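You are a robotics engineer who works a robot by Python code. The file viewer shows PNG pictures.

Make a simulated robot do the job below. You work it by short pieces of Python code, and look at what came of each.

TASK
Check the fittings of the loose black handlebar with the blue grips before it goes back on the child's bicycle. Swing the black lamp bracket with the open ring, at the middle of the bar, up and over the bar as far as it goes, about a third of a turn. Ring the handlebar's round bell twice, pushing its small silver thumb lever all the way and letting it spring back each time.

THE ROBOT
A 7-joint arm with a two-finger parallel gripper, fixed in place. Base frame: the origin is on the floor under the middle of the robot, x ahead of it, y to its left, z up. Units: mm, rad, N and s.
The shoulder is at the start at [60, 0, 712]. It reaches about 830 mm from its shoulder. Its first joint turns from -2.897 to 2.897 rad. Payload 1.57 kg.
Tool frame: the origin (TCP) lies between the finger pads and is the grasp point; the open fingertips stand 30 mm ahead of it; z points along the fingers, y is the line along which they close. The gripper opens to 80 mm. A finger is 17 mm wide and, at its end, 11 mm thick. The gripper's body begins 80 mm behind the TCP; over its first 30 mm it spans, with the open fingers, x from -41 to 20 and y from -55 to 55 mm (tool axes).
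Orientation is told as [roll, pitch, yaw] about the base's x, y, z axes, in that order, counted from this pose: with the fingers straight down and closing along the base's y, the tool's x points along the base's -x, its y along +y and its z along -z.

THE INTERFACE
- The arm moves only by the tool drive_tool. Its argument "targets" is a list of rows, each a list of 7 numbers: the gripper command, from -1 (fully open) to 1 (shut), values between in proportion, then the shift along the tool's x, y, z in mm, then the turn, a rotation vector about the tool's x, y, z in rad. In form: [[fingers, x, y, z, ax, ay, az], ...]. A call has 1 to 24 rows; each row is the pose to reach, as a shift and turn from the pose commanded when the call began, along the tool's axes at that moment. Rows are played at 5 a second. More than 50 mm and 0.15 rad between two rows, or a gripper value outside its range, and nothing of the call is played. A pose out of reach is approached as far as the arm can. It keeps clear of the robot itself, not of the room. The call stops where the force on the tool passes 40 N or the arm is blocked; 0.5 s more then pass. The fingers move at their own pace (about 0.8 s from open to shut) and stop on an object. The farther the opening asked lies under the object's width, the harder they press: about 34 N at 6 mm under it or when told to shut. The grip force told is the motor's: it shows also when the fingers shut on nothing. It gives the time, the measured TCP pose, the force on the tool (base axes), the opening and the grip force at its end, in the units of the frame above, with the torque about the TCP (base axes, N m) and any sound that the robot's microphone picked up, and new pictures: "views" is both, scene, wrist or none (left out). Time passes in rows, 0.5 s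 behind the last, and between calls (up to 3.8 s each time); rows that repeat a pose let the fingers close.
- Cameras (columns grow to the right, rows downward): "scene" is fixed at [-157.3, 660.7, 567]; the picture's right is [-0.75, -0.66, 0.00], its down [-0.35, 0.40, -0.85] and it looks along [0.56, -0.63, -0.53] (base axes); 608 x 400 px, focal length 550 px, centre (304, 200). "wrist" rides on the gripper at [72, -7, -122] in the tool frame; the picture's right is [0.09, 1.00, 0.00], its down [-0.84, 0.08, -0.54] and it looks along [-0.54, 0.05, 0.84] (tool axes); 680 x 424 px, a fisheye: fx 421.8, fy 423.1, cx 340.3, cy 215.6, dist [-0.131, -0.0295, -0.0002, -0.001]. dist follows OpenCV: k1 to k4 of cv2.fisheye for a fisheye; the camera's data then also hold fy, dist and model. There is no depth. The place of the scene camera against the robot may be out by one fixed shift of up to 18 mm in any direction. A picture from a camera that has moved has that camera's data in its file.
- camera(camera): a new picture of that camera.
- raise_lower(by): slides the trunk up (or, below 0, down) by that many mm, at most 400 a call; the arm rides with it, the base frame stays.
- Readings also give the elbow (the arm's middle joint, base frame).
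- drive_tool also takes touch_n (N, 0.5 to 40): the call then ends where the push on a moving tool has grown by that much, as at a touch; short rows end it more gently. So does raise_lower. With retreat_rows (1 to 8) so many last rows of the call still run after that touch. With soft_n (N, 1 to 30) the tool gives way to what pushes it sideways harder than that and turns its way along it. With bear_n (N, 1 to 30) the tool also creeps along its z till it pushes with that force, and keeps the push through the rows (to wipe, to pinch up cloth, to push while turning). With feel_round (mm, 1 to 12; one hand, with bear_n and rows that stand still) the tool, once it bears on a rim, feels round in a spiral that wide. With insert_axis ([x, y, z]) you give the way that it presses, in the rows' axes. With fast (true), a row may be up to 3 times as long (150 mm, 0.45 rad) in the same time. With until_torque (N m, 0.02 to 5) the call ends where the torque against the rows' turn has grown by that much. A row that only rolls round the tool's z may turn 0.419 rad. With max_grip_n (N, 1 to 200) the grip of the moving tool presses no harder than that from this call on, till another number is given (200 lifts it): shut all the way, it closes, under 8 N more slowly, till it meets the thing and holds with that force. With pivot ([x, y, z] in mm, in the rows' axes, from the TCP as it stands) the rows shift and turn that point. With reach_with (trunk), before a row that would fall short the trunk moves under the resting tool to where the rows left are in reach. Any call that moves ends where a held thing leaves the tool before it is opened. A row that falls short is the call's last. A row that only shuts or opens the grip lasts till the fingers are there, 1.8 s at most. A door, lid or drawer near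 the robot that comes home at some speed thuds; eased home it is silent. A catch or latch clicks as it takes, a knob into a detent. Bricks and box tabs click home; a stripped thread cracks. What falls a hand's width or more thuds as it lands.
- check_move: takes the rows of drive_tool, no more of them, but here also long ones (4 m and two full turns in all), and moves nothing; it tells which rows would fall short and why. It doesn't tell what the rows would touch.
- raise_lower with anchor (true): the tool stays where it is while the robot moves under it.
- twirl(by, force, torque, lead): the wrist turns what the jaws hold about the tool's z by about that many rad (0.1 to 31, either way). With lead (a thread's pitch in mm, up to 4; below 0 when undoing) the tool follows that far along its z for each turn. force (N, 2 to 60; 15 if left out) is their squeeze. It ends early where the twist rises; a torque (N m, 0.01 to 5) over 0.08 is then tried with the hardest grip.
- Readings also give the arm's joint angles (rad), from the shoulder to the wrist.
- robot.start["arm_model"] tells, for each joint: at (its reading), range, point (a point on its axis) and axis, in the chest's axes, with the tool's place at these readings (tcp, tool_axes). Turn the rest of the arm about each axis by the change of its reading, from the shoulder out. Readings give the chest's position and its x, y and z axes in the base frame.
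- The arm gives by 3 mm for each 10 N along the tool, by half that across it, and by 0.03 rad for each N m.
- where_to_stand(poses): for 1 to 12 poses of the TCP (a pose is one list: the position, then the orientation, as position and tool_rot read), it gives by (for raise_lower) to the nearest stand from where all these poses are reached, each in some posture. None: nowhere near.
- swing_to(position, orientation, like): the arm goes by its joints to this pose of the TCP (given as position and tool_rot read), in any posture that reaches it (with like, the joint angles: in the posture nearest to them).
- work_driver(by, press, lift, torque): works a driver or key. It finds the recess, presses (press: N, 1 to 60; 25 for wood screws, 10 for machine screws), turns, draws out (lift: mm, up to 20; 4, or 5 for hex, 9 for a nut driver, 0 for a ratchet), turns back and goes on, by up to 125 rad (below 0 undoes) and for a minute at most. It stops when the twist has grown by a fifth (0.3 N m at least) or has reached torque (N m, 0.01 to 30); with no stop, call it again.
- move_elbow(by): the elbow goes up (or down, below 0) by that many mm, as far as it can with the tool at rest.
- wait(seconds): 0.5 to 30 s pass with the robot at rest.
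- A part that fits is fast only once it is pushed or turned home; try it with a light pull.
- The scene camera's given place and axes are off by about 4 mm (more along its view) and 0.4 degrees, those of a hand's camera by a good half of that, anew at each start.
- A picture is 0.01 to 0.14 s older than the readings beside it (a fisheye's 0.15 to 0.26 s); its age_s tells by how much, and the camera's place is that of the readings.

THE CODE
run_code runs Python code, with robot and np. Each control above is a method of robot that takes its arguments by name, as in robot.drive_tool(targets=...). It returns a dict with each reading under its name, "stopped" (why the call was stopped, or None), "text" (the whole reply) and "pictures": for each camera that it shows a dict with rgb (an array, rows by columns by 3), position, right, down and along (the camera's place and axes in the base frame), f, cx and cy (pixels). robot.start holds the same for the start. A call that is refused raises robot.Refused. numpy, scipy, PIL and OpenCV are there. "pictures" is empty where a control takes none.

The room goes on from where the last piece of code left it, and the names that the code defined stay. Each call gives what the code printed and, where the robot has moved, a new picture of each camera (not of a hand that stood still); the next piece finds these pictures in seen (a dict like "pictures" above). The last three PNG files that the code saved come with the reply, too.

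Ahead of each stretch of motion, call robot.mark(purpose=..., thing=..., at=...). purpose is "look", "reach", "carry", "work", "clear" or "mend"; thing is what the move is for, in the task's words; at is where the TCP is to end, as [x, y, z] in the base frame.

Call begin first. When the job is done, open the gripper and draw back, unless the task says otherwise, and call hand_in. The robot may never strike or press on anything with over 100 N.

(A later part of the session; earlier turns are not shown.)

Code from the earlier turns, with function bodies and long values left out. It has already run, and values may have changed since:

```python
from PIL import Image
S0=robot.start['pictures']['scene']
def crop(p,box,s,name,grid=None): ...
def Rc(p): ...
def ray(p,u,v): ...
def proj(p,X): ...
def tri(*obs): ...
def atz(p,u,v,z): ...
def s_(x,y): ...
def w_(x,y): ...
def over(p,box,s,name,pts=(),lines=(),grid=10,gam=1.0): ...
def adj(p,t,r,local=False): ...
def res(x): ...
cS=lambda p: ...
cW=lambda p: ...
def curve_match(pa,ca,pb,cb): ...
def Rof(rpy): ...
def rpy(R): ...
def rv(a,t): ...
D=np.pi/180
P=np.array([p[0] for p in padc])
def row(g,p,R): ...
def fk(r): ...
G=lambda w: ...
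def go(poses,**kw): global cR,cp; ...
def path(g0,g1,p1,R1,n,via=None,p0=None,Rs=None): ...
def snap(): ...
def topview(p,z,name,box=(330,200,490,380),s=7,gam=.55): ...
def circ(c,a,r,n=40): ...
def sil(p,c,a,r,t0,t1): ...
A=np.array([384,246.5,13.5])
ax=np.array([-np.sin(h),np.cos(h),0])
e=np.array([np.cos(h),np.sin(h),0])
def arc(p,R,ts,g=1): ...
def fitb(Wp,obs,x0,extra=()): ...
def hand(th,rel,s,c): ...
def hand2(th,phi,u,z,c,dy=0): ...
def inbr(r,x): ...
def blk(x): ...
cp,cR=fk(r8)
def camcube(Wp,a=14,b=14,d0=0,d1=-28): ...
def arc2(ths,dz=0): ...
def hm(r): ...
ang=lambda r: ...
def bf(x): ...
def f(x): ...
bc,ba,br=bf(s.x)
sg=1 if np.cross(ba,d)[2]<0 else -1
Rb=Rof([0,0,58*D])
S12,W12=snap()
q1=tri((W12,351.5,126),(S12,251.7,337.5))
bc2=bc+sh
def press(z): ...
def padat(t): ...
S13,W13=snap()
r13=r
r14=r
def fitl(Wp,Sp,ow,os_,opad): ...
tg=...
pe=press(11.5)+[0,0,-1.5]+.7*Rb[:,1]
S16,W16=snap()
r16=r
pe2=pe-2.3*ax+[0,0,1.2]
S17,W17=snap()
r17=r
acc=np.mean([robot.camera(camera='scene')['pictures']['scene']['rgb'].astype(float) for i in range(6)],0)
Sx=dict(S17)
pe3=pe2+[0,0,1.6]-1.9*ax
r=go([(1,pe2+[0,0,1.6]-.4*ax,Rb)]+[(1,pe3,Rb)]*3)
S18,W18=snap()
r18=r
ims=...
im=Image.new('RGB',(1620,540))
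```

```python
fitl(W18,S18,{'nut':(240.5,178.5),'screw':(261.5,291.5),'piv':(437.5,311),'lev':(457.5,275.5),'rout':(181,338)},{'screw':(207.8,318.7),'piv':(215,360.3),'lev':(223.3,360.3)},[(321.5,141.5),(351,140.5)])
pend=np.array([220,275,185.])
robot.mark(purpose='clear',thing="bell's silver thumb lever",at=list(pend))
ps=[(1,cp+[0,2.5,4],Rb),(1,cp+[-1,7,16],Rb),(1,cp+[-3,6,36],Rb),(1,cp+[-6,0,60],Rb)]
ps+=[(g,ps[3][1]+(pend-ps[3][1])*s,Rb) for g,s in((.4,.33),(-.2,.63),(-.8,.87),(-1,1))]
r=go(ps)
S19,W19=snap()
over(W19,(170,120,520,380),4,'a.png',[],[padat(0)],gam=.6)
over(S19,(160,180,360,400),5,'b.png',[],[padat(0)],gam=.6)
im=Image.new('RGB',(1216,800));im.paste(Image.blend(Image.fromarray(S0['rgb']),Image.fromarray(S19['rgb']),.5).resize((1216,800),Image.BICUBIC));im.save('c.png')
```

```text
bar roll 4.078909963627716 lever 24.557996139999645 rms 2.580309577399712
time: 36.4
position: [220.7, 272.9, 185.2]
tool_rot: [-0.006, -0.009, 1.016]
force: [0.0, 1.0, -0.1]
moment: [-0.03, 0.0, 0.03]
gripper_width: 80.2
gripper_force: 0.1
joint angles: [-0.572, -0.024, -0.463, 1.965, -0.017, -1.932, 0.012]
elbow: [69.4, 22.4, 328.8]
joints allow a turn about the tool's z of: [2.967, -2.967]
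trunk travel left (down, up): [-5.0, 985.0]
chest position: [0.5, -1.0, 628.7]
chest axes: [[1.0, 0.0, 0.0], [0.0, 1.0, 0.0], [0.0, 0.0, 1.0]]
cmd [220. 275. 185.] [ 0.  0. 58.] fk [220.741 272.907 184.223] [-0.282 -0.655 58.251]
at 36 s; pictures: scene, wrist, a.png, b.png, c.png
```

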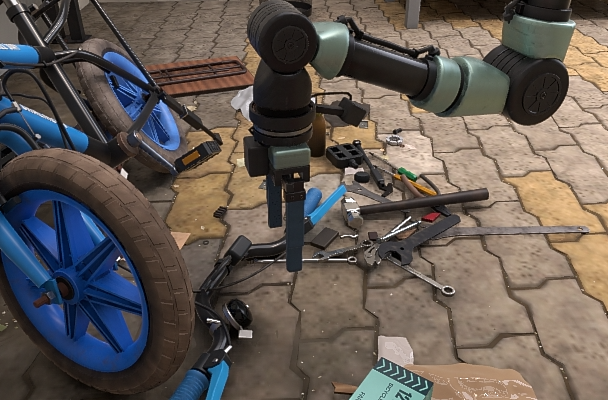

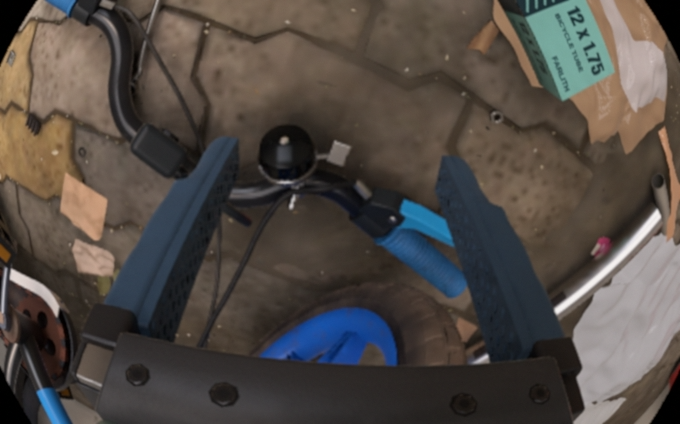

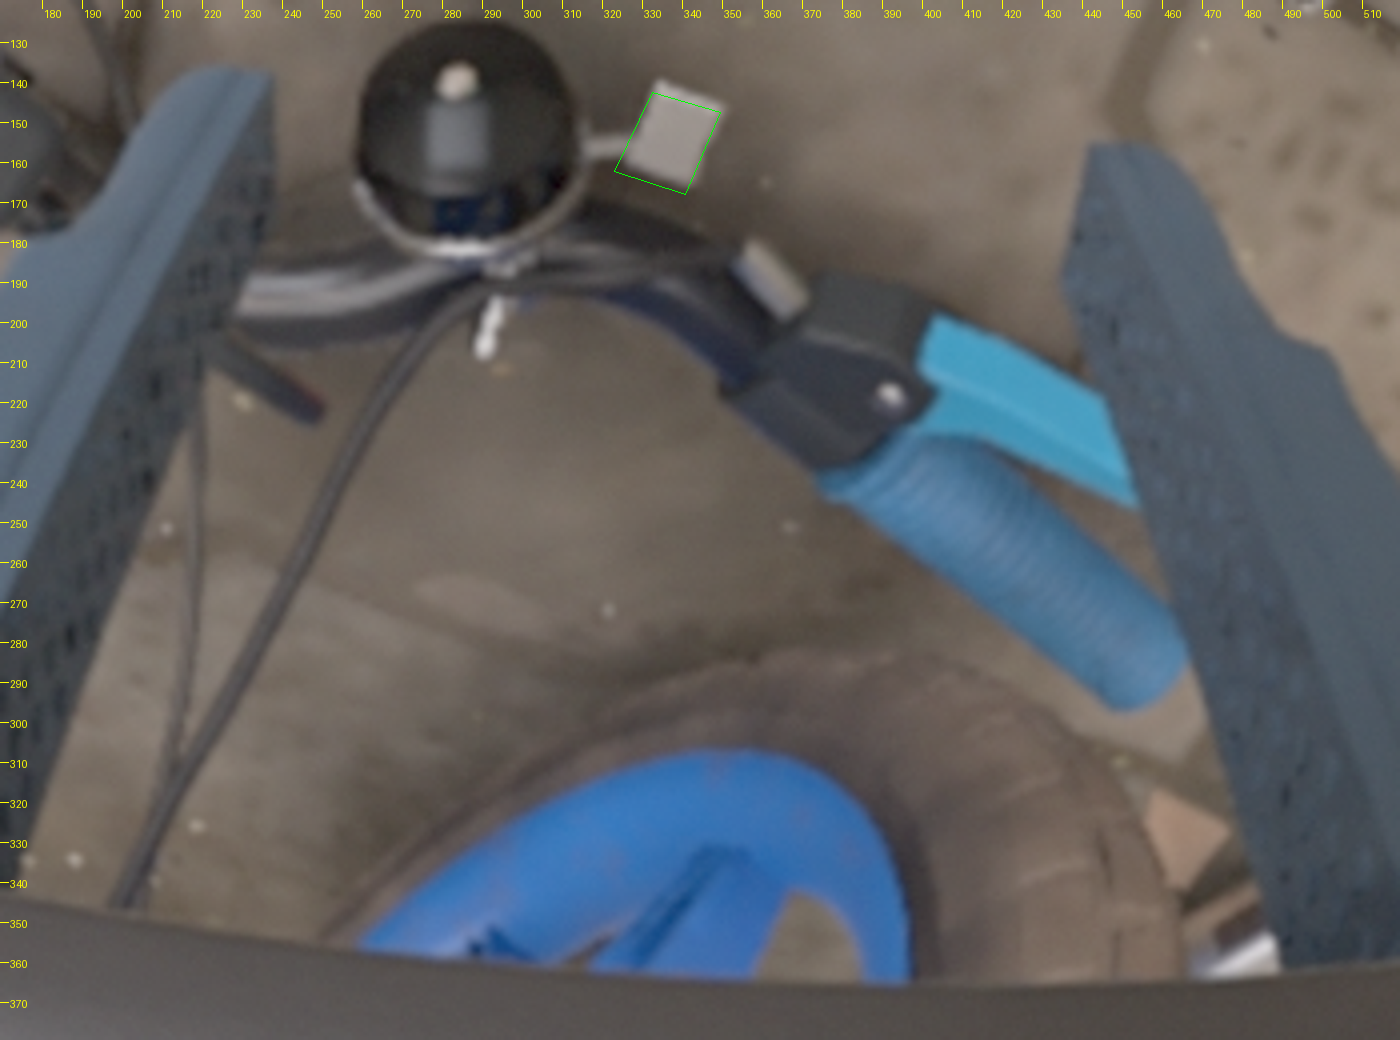

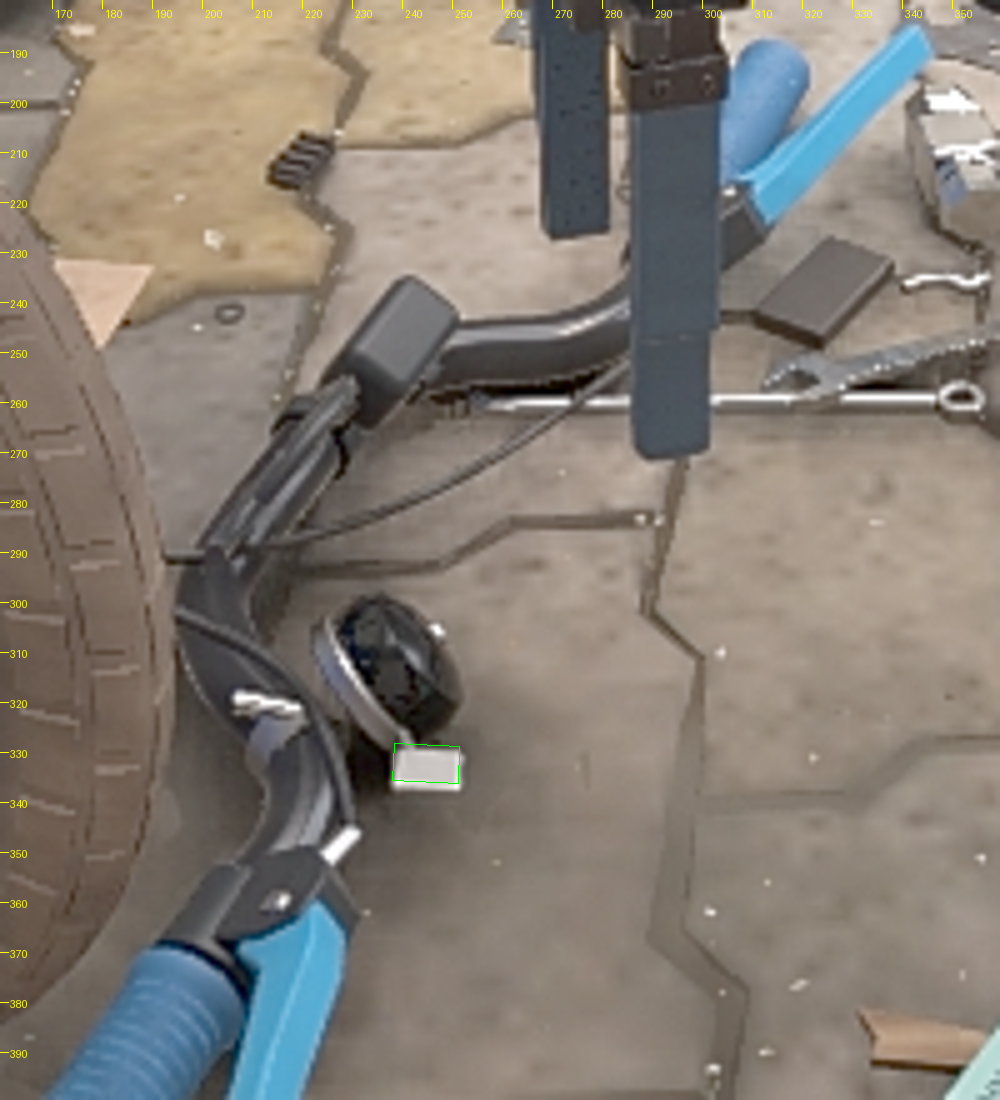

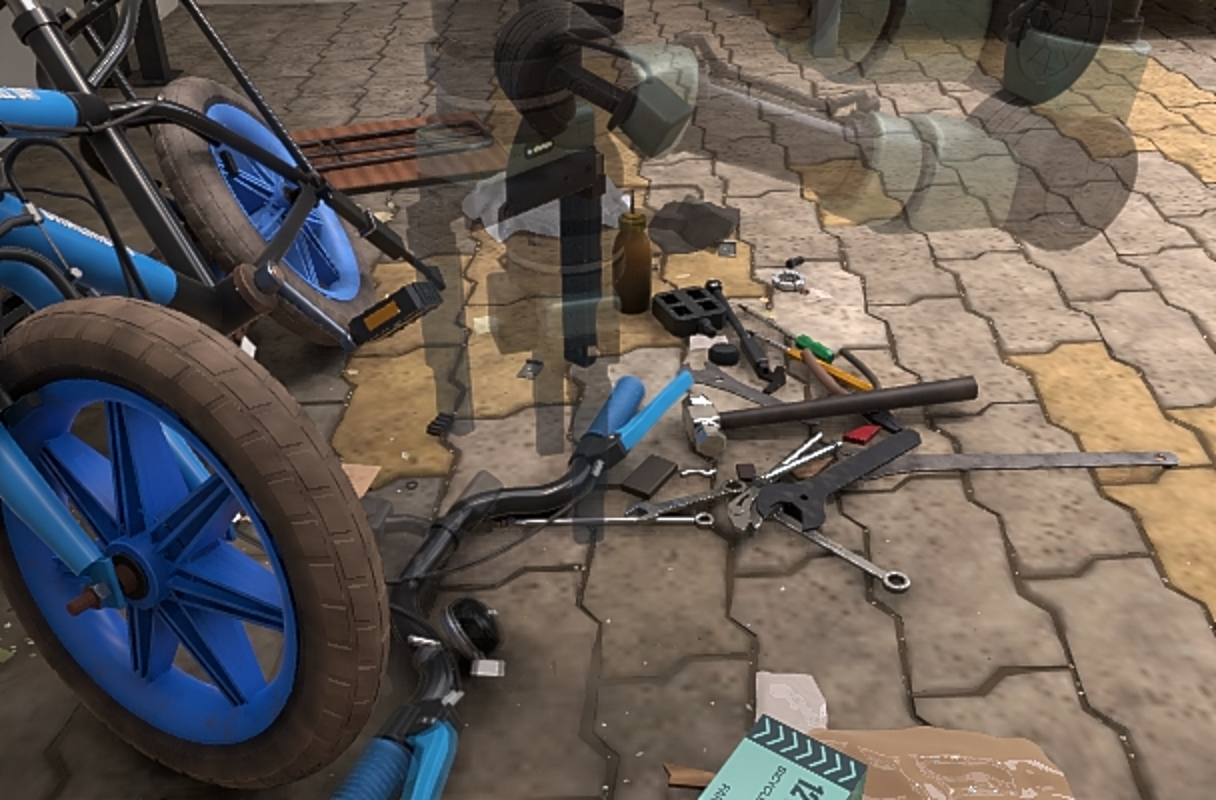

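Request:
hand_in()

```text
Handed in.
```

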